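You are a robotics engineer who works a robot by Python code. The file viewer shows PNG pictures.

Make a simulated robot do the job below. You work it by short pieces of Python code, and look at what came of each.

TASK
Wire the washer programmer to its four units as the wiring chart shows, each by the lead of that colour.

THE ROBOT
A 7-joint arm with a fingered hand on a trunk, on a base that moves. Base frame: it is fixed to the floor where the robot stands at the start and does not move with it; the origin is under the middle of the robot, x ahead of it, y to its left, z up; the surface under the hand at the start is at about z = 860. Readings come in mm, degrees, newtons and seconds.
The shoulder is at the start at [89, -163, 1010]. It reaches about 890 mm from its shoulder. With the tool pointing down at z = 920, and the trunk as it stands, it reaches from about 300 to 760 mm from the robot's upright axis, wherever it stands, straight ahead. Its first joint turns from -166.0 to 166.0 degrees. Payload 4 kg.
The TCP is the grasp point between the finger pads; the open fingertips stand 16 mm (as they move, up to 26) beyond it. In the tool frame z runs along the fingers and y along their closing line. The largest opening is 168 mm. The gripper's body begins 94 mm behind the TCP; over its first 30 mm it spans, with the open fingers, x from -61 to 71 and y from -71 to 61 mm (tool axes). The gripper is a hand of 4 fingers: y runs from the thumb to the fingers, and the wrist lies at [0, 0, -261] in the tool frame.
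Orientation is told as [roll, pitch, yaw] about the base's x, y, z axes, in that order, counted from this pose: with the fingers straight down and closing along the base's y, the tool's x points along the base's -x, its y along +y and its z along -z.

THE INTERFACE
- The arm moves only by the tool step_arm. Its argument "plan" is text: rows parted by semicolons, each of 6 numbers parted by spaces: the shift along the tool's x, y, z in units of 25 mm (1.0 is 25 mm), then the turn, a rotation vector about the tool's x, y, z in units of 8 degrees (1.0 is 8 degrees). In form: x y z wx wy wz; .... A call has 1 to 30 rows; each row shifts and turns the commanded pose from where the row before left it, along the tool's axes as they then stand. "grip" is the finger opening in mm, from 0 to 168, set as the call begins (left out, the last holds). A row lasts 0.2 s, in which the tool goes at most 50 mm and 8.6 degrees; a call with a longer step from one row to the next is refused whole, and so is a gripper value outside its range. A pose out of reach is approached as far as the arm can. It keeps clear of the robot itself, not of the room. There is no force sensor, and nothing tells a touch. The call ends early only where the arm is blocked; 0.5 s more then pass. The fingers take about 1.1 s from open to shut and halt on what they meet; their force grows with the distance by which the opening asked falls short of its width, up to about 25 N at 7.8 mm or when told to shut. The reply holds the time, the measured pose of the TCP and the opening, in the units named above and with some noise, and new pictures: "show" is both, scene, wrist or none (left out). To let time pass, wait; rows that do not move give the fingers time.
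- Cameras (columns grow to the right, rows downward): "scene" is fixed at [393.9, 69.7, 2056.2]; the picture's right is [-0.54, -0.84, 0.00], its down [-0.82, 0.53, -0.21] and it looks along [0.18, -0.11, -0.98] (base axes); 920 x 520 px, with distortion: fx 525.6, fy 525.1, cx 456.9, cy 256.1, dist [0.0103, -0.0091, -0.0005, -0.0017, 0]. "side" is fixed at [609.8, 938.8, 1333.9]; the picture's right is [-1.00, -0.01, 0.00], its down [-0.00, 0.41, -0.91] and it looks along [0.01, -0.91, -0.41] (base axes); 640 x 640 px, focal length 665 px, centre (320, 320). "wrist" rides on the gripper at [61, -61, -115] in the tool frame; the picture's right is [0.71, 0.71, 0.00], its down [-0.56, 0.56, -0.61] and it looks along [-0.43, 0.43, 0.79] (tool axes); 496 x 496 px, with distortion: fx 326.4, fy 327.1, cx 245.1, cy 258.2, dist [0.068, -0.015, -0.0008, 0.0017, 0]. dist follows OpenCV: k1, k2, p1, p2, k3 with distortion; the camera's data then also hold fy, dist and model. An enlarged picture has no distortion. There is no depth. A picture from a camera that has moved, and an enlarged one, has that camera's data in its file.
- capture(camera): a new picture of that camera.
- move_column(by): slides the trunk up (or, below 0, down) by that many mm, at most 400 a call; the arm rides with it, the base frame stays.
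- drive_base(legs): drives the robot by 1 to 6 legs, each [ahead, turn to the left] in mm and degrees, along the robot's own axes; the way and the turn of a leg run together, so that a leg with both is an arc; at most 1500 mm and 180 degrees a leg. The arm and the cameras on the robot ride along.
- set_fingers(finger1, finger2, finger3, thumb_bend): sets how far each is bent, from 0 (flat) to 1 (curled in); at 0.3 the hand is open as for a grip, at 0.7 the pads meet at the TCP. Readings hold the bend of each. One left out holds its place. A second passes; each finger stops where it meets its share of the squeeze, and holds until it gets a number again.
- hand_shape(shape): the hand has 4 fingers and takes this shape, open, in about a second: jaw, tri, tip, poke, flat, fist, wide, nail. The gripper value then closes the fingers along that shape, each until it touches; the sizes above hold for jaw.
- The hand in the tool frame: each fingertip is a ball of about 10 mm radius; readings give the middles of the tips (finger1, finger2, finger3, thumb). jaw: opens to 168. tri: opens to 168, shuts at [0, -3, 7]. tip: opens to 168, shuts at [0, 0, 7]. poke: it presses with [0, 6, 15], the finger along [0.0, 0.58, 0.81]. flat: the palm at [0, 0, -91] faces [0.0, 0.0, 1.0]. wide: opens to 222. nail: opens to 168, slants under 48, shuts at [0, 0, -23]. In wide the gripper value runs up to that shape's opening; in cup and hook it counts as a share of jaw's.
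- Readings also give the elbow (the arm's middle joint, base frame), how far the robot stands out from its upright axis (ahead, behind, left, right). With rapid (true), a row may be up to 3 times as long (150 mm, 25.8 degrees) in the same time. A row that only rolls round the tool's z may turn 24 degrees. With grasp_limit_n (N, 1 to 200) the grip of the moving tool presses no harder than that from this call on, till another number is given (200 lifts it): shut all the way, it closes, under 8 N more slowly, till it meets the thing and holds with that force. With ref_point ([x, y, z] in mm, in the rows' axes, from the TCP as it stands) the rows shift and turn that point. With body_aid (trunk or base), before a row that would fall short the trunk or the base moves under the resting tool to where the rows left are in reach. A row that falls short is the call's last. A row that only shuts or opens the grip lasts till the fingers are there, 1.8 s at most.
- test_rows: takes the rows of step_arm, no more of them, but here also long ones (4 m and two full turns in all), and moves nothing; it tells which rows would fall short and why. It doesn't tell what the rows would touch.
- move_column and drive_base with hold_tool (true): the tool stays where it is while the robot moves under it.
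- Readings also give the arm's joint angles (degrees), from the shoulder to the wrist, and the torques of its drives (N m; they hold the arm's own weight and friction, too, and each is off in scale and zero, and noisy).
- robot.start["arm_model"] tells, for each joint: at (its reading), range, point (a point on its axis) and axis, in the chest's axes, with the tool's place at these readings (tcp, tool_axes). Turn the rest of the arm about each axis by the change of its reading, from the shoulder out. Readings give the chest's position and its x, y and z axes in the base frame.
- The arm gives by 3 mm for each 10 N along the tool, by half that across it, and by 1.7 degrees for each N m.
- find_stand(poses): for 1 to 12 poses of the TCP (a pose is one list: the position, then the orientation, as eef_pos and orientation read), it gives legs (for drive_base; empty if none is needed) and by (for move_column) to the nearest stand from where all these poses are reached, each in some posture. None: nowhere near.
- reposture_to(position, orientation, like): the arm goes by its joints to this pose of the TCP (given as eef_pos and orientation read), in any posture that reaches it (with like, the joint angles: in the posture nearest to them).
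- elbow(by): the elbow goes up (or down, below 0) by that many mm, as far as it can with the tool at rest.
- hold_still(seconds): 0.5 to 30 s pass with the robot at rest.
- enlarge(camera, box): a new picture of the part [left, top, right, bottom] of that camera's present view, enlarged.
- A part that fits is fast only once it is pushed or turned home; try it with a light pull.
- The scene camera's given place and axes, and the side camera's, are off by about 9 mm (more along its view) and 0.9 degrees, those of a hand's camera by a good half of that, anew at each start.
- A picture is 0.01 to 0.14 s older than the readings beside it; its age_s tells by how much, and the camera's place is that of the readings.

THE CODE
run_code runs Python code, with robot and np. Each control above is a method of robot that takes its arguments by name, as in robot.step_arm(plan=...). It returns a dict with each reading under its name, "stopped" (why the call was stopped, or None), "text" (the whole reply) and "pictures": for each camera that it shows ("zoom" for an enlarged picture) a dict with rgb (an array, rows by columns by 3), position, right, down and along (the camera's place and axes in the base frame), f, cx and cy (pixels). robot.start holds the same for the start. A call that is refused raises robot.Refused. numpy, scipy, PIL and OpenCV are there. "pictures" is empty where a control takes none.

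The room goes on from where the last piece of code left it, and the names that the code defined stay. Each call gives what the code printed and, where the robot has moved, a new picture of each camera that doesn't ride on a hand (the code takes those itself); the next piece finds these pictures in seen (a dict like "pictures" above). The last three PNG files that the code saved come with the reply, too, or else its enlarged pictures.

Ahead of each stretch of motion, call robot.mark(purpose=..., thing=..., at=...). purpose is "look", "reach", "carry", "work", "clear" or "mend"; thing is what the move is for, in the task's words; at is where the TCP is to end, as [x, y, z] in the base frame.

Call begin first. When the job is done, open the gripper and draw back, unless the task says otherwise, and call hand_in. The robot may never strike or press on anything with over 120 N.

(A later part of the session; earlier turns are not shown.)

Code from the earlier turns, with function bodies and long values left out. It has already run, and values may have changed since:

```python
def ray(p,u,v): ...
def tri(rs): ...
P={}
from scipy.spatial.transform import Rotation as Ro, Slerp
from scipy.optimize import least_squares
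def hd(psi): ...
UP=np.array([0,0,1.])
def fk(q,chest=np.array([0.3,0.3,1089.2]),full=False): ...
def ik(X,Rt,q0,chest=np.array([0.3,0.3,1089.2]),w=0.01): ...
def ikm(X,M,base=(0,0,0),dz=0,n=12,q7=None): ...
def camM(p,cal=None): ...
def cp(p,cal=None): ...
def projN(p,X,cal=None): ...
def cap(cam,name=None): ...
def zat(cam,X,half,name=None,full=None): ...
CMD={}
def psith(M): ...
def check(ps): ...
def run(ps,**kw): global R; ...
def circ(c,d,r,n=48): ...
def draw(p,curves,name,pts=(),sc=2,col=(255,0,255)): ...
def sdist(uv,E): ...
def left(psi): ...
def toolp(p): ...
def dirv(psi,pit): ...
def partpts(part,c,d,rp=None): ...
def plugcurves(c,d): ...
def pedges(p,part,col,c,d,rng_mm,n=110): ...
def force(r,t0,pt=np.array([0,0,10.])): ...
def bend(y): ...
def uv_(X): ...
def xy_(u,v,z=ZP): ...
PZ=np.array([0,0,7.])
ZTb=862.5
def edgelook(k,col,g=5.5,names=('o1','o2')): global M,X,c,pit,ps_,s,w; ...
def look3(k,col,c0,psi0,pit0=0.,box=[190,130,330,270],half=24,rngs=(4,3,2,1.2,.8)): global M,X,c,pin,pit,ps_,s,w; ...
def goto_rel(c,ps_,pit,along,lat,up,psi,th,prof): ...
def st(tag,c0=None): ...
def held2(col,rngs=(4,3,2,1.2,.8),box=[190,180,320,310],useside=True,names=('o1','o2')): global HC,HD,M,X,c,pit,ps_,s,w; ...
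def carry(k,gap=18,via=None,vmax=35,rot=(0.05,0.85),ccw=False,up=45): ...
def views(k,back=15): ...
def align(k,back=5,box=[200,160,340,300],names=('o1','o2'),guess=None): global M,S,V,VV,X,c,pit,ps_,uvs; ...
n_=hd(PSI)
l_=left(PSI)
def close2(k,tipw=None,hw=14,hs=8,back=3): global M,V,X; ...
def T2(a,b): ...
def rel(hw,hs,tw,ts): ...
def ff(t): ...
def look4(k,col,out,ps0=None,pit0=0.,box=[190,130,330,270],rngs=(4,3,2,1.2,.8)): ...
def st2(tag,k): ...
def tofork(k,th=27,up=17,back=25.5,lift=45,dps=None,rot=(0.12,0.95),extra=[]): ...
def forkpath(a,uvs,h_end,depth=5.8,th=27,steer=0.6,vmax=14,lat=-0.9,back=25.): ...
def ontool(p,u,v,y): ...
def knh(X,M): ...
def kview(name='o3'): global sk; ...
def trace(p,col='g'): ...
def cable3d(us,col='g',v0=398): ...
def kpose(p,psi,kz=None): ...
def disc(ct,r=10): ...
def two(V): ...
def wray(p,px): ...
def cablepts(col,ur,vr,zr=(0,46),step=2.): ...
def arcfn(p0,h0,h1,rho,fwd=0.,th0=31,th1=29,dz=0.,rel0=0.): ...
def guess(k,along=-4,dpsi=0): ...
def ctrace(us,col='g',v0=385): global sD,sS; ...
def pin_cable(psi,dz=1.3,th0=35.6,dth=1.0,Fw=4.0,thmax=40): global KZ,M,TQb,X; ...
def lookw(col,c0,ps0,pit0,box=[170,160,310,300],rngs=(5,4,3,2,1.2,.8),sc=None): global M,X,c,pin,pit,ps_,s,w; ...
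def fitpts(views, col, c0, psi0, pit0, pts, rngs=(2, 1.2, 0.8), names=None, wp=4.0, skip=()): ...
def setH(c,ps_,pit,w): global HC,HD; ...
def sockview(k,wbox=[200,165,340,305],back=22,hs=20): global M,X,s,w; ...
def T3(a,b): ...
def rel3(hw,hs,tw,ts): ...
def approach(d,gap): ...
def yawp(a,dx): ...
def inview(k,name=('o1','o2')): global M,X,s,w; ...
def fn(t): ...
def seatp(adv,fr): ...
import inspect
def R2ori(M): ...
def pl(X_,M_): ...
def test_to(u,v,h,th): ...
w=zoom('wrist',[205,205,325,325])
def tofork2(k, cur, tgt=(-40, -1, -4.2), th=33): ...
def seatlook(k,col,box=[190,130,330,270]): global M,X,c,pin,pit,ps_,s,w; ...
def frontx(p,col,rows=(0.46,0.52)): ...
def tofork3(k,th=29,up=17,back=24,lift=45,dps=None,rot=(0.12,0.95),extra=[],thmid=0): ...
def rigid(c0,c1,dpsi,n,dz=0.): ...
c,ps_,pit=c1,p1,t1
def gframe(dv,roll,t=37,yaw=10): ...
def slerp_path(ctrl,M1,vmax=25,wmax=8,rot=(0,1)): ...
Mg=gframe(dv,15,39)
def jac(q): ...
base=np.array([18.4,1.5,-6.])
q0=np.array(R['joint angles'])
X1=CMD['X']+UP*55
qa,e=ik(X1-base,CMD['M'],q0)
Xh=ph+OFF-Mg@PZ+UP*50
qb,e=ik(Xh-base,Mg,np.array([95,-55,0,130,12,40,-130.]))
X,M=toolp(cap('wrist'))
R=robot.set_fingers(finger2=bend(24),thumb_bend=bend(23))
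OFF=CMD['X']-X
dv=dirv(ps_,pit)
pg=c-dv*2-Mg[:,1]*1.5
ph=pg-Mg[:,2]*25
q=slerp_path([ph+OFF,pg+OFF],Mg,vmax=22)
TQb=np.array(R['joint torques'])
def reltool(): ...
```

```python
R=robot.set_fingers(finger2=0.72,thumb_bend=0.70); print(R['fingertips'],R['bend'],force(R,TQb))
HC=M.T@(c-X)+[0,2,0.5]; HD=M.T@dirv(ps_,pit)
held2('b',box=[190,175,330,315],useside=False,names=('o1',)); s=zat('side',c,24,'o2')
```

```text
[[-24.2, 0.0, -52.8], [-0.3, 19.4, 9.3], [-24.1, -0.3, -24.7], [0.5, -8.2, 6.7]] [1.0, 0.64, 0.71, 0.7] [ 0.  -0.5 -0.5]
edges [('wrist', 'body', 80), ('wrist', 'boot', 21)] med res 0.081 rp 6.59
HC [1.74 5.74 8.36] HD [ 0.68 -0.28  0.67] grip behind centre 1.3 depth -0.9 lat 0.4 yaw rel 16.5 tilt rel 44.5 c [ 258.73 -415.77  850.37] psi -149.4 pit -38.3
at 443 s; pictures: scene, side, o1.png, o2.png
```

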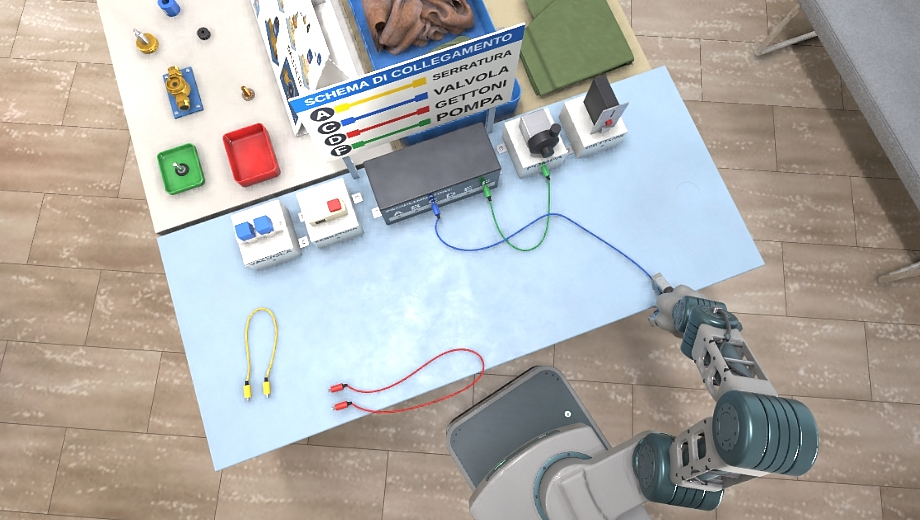

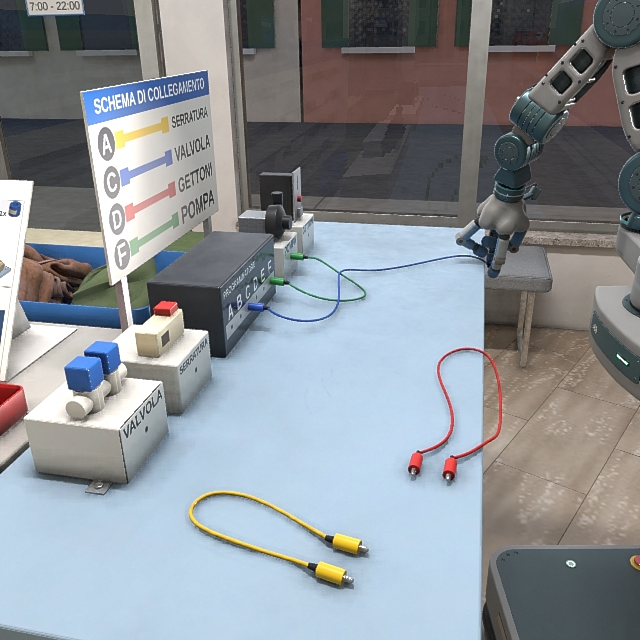

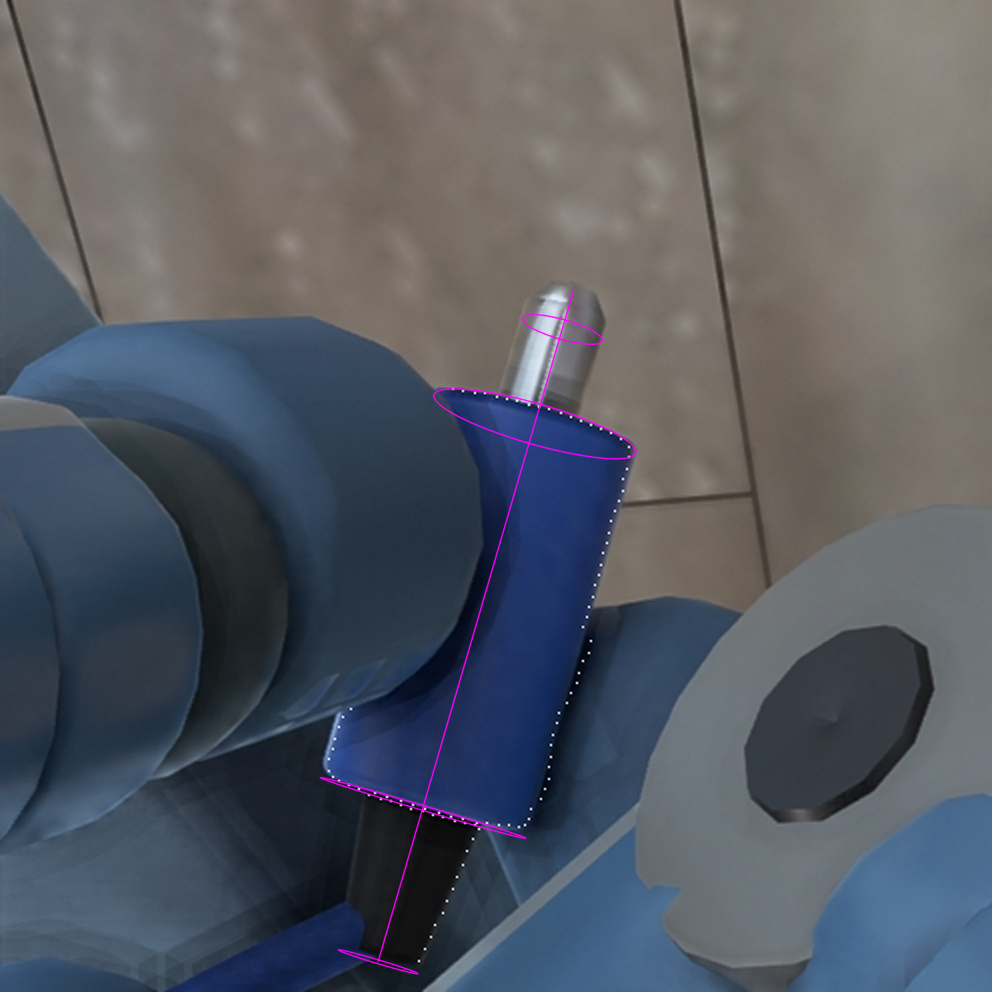

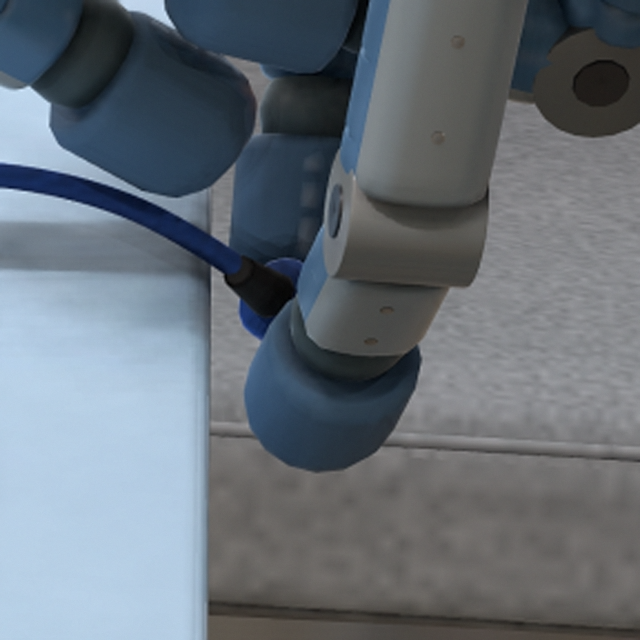

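```python
robot.mark(purpose='carry',thing='second plug of the blue lead to the VALVOLA socket',at=(P['VAL']-n_*45).round().tolist())
X0=CMD['X'].copy(); M0=CMD['M']; o_=hd(167.55); lf=left(167.55)
run([(X0+UP*8+o_*1,M0),(X0+UP*25-lf*4,M0),(X0+UP*45-o_*6-lf*12,M0),(X0+UP*55-o_*14-lf*22,M0)]); print(R['fingertips'])
held2('b',box=[190,175,330,315],useside=True)
```

```text
t 444.7 pos [276.0, -401.1, 912.8] err [-0.47, -0.13, -0.47] [-0.07, 0.01, -0.07] q [94.0, -57.9, 1.4, 136.3, 12.6, 30.5, -128.8] stopped None
[[-24.2, 0.0, -52.8], [0.2, 21.3, 10.7], [-24.1, -0.3, -24.7], [0.1, -6.6, 5.0]]
edges [('wrist', 'body', 70), ('wrist', 'boot', 38), ('side', 'body', 10), ('side', 'boot', 19)] med res 0.077 rp 6.76
HC [1.03 5.34 9.63] HD [ 0.72 -0.32  0.61] grip behind centre 2.4 depth 1.0 lat -1.2 yaw rel 18.8 tilt rel 40.3 c [ 279.58 -399.68  904.94] psi -149.8 pit -33.9
at 445 s; pictures: scene, side, o1.png, o2.png
```

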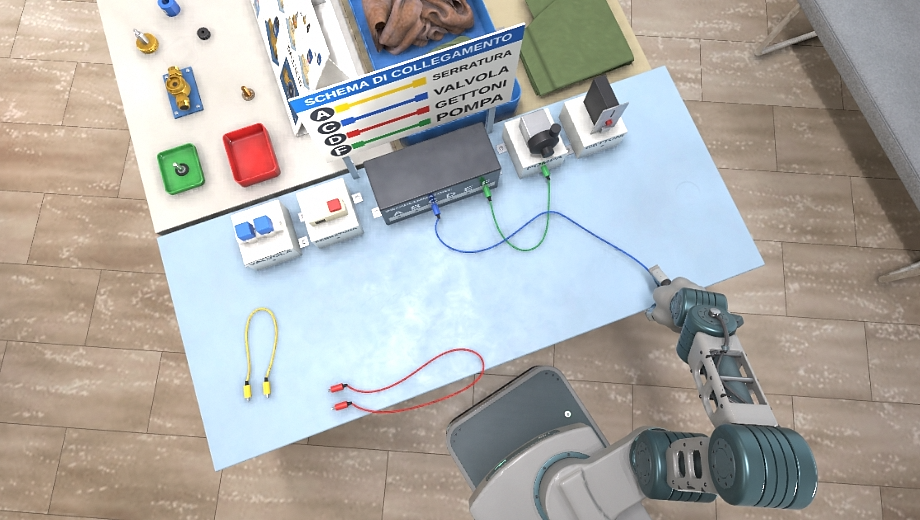

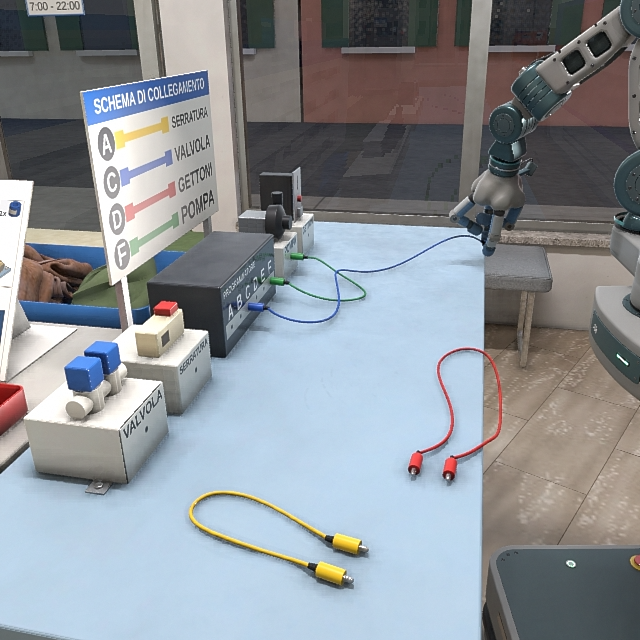

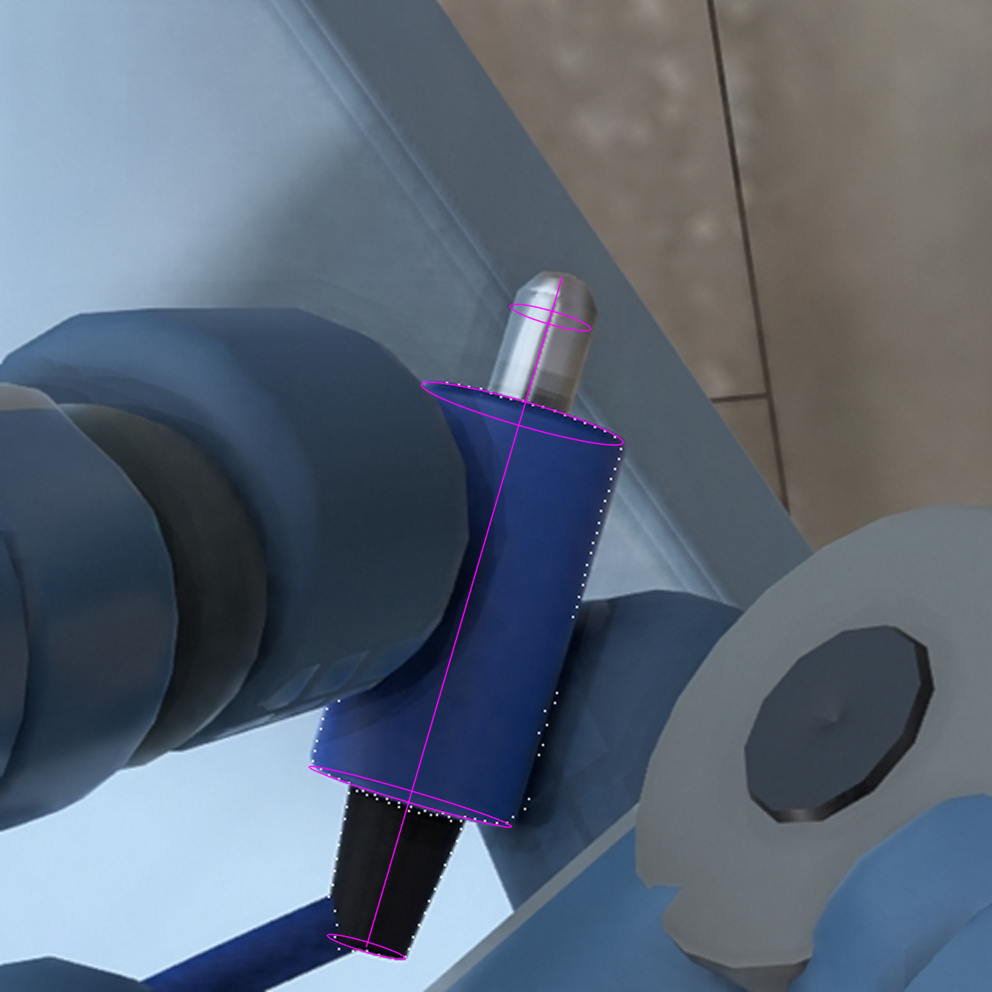

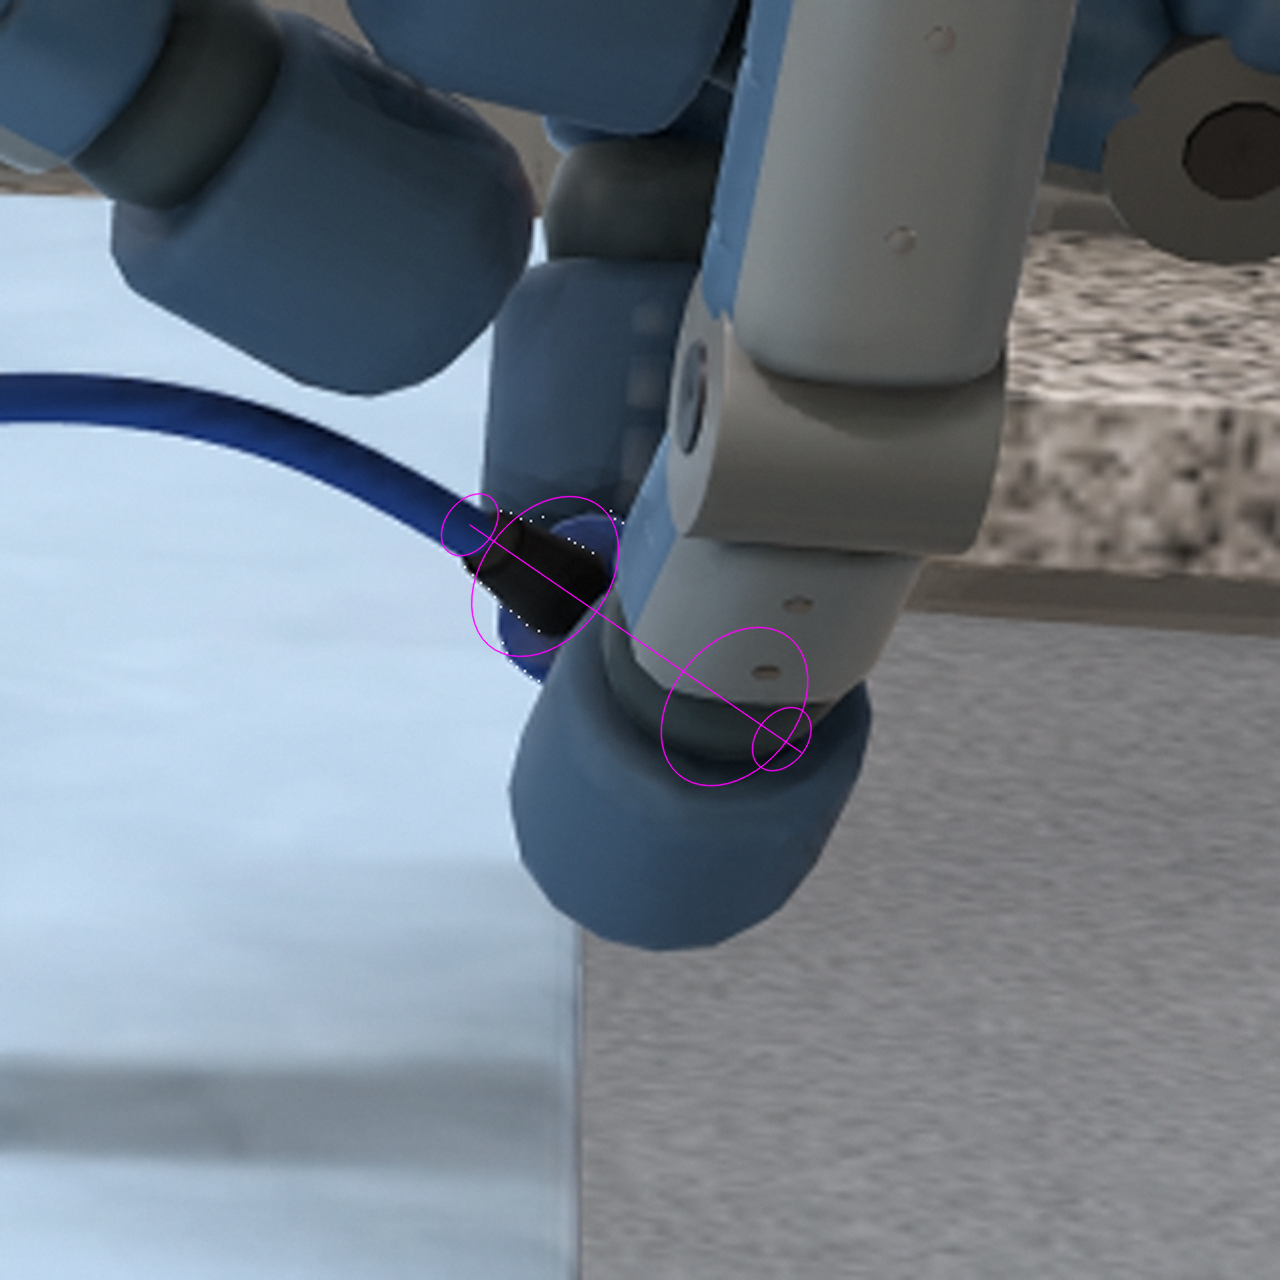

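```python
HD=np.array([np.cos(np.radians(42.5))*np.cos(np.radians(17.5)),-np.sin(np.radians(17.5)),np.sin(np.radians(42.5))*np.cos(np.radians(17.5))]); HC=np.array([1.4,5.5,9.0])
OFF=np.array([0.,1.5,0.5])
ps=carry('VAL',gap=18,via=[xy_(130,560,935),xy_(300,800,935),xy_(215,1030,925)],rot=(0.0,0.88),up=25,vmax=40)
print(len(ps),check(ps).split('\n')[0])
for X_,M_ in ps[::2]+ps[-1:]:
    print(np.round(uv_(X_+M_@PZ)),(X_+M_@PZ)[2].round(0),np.round(psith(M_)),knh(X_,M_)[2].round(0),np.round(uv_(knh(X_,M_))))
print([(round(m),q_.round().tolist()) for m,q_ in ikm(*ps[-1],base=(18,1,0))[:4]])
```

```text
29 every row is in reach
[  2. 277.] 909.0 [171.  -3.] 957.0 [ 73. 296.]
[ 25. 331.] 916.0 [156.   1.] 960.0 [102. 328.]
[ 54. 393.] 921.0 [141.   4.] 961.0 [129. 367.]
[ 86. 461.] 924.0 [126.   8.] 959.0 [153. 413.]
[118. 534.] 926.0 [110.  11.] 956.0 [171. 468.]
[149. 609.] 926.0 [96. 15.] 952.0 [182. 528.]
[177. 684.] 926.0 [81. 18.] 946.0 [187. 596.]
[202. 760.] 925.0 [65. 21.] 940.0 [186. 671.]
[221. 832.] 924.0 [50. 25.] 934.0 [181. 749.]
[237. 896.] 922.0 [34. 28.] 927.0 [174. 827.]
[249. 950.] 920.0 [18. 31.] 919.0 [169. 902.]
[261. 994.] 918.0 [ 3. 35.] 911.0 [170. 969.]
[ 274. 1025.] 915.0 [-13.  38.] 903.0 [ 180. 1026.]
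[ 292. 1043.] 912.0 [-29.  41.] 895.0 [ 203. 1070.]
[ 346. 1055.] 903.0 [-30.  42.] 886.0 [ 257. 1084.]
[ 346. 1055.] 903.0 [-30.  42.] 886.0 [ 257. 1084.]
[(37, [-33.0, -8.0, 60.0, 57.0, 47.0, 34.0, 124.0]), (36, [-31.0, -11.0, 60.0, 56.0, 48.0, 34.0, 124.0]), (33, [-23.0, -21.0, 62.0, 53.0, 51.0, 36.0, 124.0]), (32, [-20.0, -25.0, 64.0, 50.0, 52.0, 37.0, 123.0])]
at 445 s; pictures: scene, side
```

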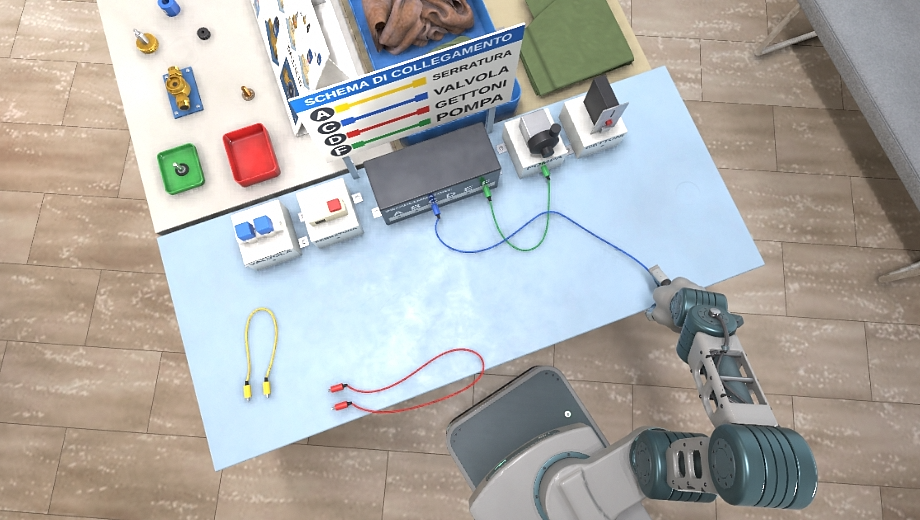

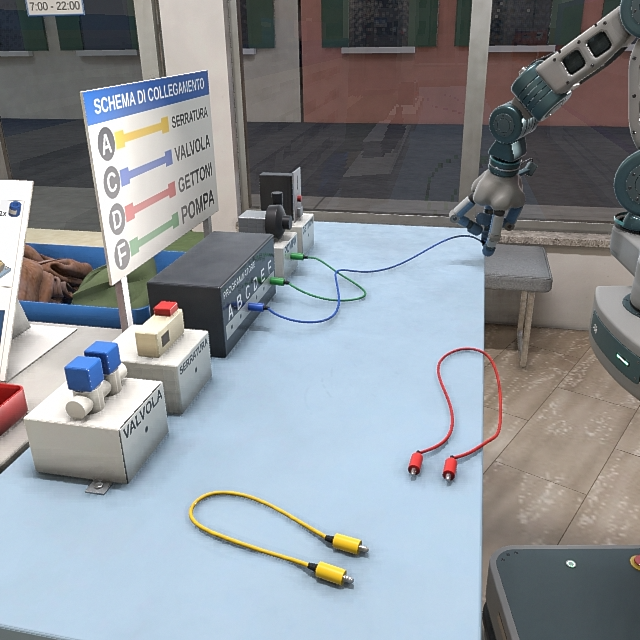

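```python
run(ps); TQb=np.array(R['joint torques']); print(R['fingertips'])
held2('b',box=[190,175,330,315],useside=False,names=None)
sockview('VAL',wbox=[190,160,340,310],back=25,hs=26)
```

```text
t 451.2 pos [783.5, 296.1, 907.3] err [-0.61, -0.02, -1.35] [-0.06, -0.0, -0.01] q [-30.6, -11.1, 61.5, 54.2, 48.5, 34.5, 123.8] stopped None
[[-24.2, 0.0, -52.8], [0.2, 21.3, 10.7], [-24.1, -0.3, -24.7], [0.1, -6.6, 5.0]]
edges [('wrist', 'body', 79), ('wrist', 'boot', 37)] med res 0.08 rp 6.81
HC [1.64 4.74 8.53] HD [ 0.74 -0.31  0.59] grip behind centre 2.3 depth -0.1 lat -2.0 yaw rel 18.2 tilt rel 38.4 c [787.87 290.08 901.96] psi -11.9 pit 3.9
at 451 s; pictures: scene, side, o1.png, o2.png
```

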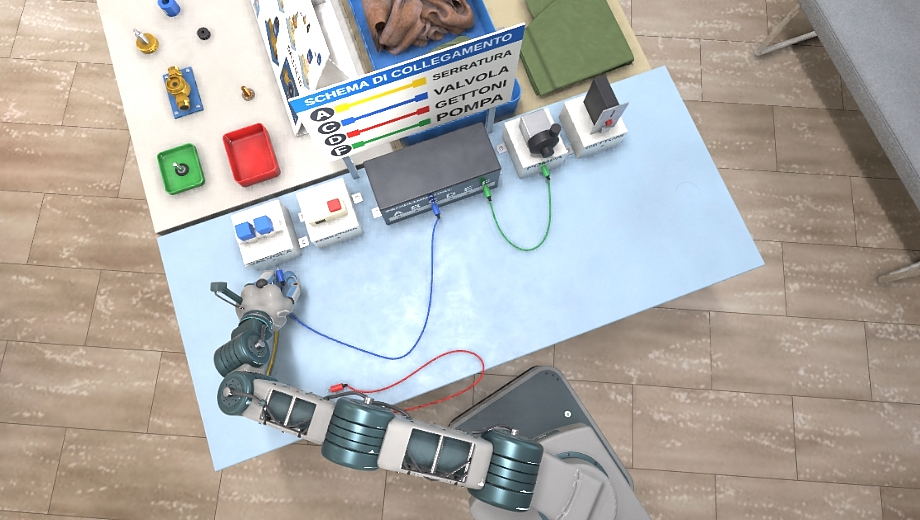

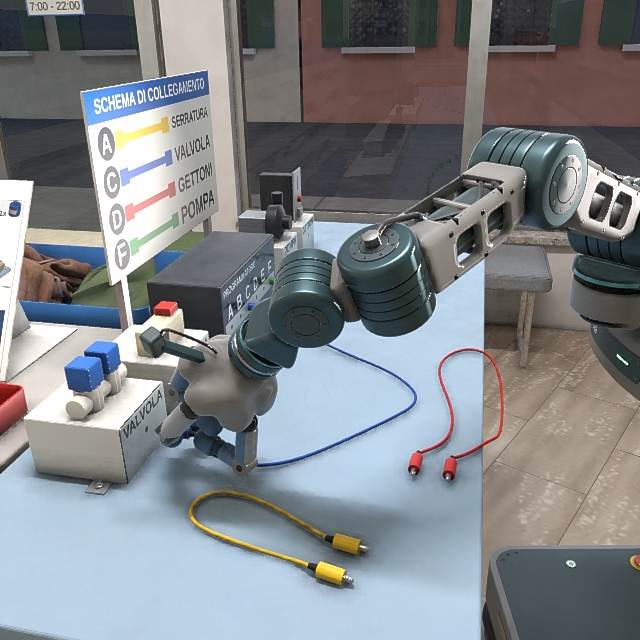

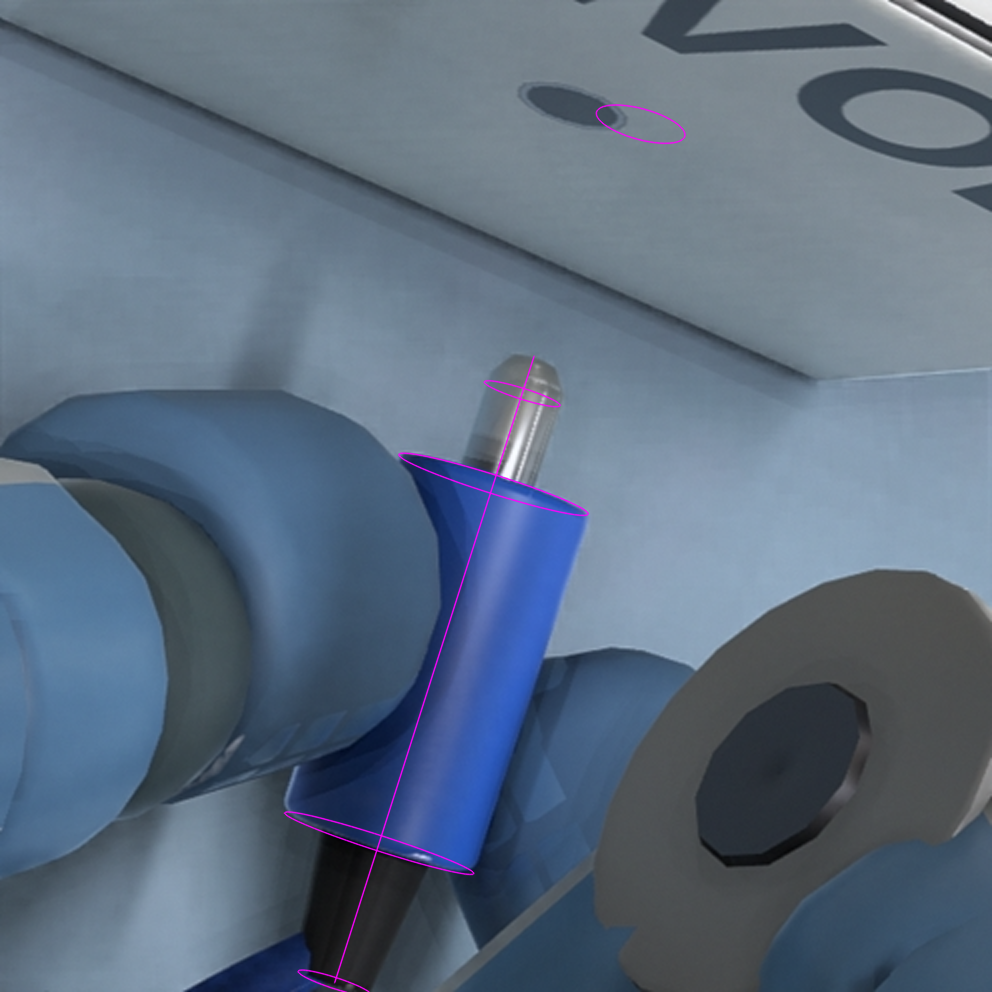

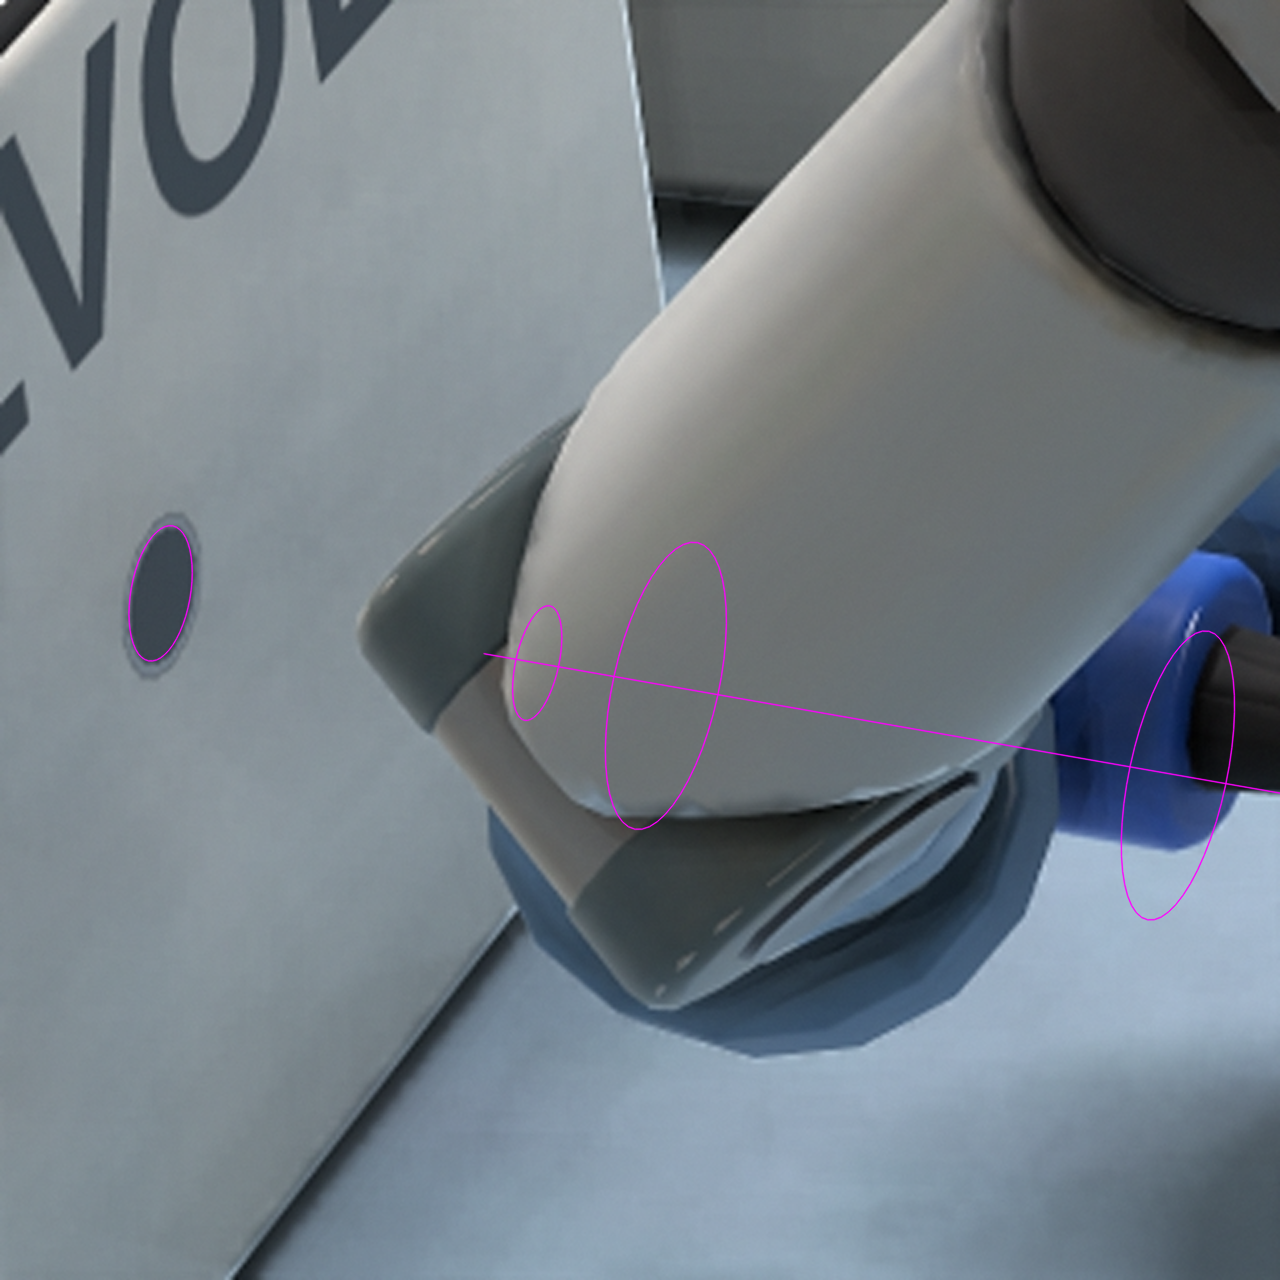

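```python
sc=zat('scene',P['VAL']-n_*15,16); cc=X+M@HC
draw(sc,plugcurves(cc,M@HD)+[circ(P['VAL'],n_,3.2)],'o1')
H,e=T3((572,105),(162,595)); print(H,e,H-P['VAL'])
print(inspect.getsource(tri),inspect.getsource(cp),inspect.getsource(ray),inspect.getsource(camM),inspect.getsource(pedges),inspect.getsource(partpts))
```

```text
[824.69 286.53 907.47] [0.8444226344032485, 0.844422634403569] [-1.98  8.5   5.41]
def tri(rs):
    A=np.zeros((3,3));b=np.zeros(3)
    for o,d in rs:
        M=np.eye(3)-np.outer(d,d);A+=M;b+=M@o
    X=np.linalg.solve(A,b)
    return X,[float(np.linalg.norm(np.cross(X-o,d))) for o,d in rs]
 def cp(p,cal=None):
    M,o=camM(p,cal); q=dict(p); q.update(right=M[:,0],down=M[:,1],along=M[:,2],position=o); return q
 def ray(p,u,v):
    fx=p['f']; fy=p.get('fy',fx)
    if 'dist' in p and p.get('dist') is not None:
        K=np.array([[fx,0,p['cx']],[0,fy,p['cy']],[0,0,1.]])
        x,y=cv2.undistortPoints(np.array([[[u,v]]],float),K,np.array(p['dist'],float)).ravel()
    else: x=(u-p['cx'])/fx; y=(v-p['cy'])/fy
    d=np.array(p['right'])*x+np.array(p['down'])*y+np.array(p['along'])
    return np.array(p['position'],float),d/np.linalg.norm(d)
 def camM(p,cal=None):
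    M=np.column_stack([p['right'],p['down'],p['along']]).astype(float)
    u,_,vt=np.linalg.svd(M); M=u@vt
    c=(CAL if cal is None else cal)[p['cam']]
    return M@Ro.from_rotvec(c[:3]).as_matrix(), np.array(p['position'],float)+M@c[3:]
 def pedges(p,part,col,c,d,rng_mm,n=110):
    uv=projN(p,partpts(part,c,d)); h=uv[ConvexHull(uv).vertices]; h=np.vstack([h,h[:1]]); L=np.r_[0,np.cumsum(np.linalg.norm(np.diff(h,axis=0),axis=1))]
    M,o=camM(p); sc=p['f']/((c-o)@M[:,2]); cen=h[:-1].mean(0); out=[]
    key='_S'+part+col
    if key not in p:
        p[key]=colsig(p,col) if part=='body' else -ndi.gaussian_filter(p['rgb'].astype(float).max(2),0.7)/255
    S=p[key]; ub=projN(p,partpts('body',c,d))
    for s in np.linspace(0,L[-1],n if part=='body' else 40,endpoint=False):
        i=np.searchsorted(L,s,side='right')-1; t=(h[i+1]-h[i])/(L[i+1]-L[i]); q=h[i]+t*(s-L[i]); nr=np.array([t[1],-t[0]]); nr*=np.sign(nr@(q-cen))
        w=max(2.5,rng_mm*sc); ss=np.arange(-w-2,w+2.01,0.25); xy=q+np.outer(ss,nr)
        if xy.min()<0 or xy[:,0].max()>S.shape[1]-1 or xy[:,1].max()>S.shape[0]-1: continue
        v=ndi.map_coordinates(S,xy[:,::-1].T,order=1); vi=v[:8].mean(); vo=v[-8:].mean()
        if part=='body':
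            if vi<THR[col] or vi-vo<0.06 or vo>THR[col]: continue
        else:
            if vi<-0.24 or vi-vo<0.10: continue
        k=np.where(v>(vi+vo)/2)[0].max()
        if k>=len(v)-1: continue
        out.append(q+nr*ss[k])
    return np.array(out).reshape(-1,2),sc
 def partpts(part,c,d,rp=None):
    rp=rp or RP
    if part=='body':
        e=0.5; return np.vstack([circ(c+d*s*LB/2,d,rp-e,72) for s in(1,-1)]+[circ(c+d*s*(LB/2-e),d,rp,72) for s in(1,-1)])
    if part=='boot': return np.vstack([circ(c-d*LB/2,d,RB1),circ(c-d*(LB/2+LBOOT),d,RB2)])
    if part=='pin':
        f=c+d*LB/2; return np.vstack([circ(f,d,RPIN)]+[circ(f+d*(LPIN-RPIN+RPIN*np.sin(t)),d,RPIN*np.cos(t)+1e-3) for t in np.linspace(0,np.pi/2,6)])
at 451 s; pictures: o1.png
```

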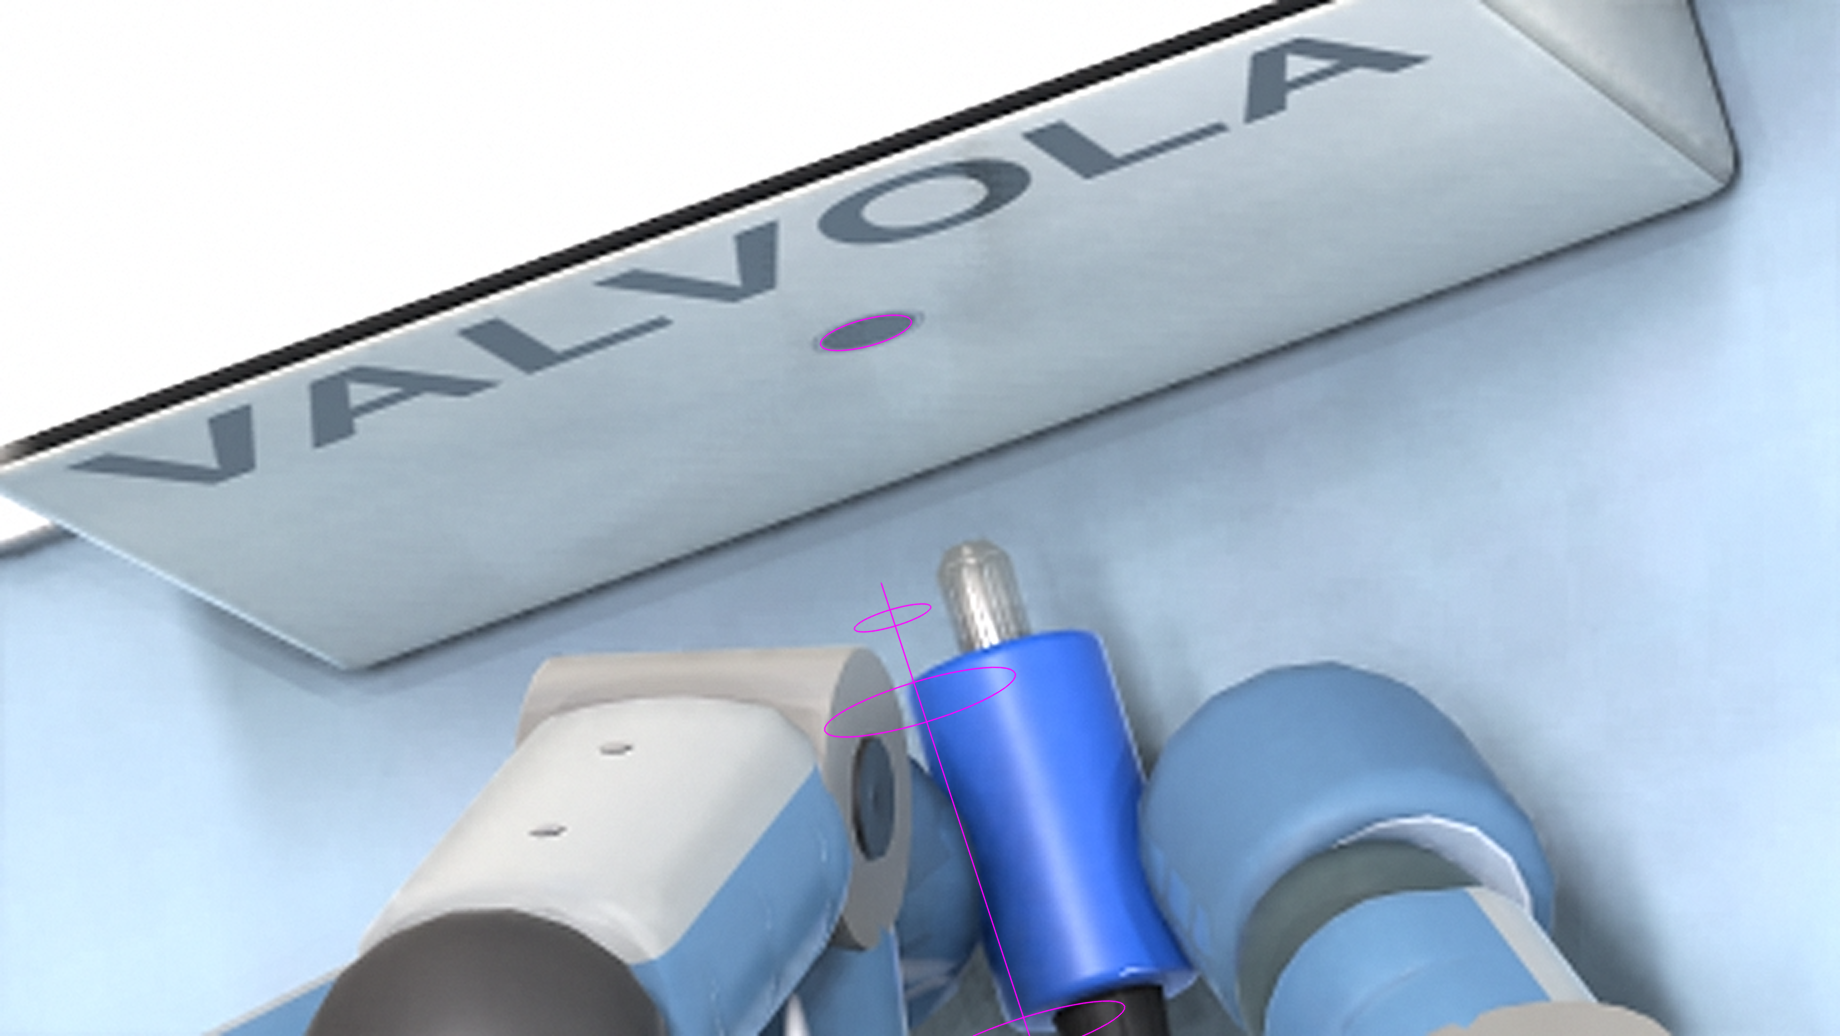

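```python
def px2(uv): return (np.array(uv,float)+.5)/2-.5
def joint(k,col,c0,ps0,pit0,D0,hw,pts=(),views=None,rngs=(3,2,1.2,.8),names=('o1','o2','o3'),use=('wrist','scene','side')):
    # world = fixed cameras; wrist sees world+D.  pts: (cam, along, uv2x)
    V=views or dict(wrist=w,side=s,scene=sc); x=np.r_[c0,ps0,pit0,D0]; x0=x.copy()
    sh=lambda cam,x: x[5:8] if cam=='wrist' else 0
    for rg in rngs:
        EE=[(cam,)+pedges(V[cam],'body',col,x[:3]+sh(cam,x),dirv(x[3],x[4]),rg) for cam in use]
        def f(x):
            d=dirv(x[3],x[4]); r=[sdist(projN(V[cam],partpts('body',x[:3]+sh(cam,x),d)),E)/s_ for cam,E,s_ in EE if len(E)]
            def pr(cam,q,uv,wt): p=V[cam]; return [(projN(p,q+sh(cam,x))[0]-px2(uv))/(p['f']/np.linalg.norm(q-camM(p)[1]))]*wt
            if hw is not None: r+=pr('wrist',P[k],hw,20)
            for cam,al,uv in pts: r+=pr(cam,x[:3]+d*al,uv,10)
            return np.concatenate(r+[(x-x0)*[.02,.02,.02,.005,.005,.05,.05,.05]])
        sol=least_squares(f,x,loss='cauchy',f_scale=0.3*max(1,rg/1.2),x_scale=[1,1,1,3,3,1,1,1]); x=sol.x
    d=dirv(x[3],x[4]); t=x[:3]+d*22-P[k]
    print([(cam,len(E)) for cam,E,_ in EE],'res %.2f'%np.median(np.abs(sol.fun)),'psi %.1f pit %.1f'%(x[3],x[4]),'tip-hole %.2f %.2f %.2f'%(t@n_,t@l_,t[2]),'D',x[5:].round(1))
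    if names:
        for cam,nm in zip(('wrist','side','scene'),names): draw(V[cam],plugcurves(x[:3]+sh(cam,x),d)+[circ(P[k]+sh(cam,x),n_,3.2)],nm)
    return x,t
D0=l_*6.3-UP*0.5-n_*1
xj,t=joint('VAL','b',X+M@HC-D0,ps_,pit,D0,(572,105),pts=[('side',-12.8,(1212,703))])
```

```text
[('wrist', 79), ('scene', 73), ('side', 19)] res 0.06 psi -12.2 pit 2.1 tip-hole -17.61 -2.46 0.22 D [0.3 5.8 0.3]
at 451 s; pictures: o1.png, o2.png, o3.png
```

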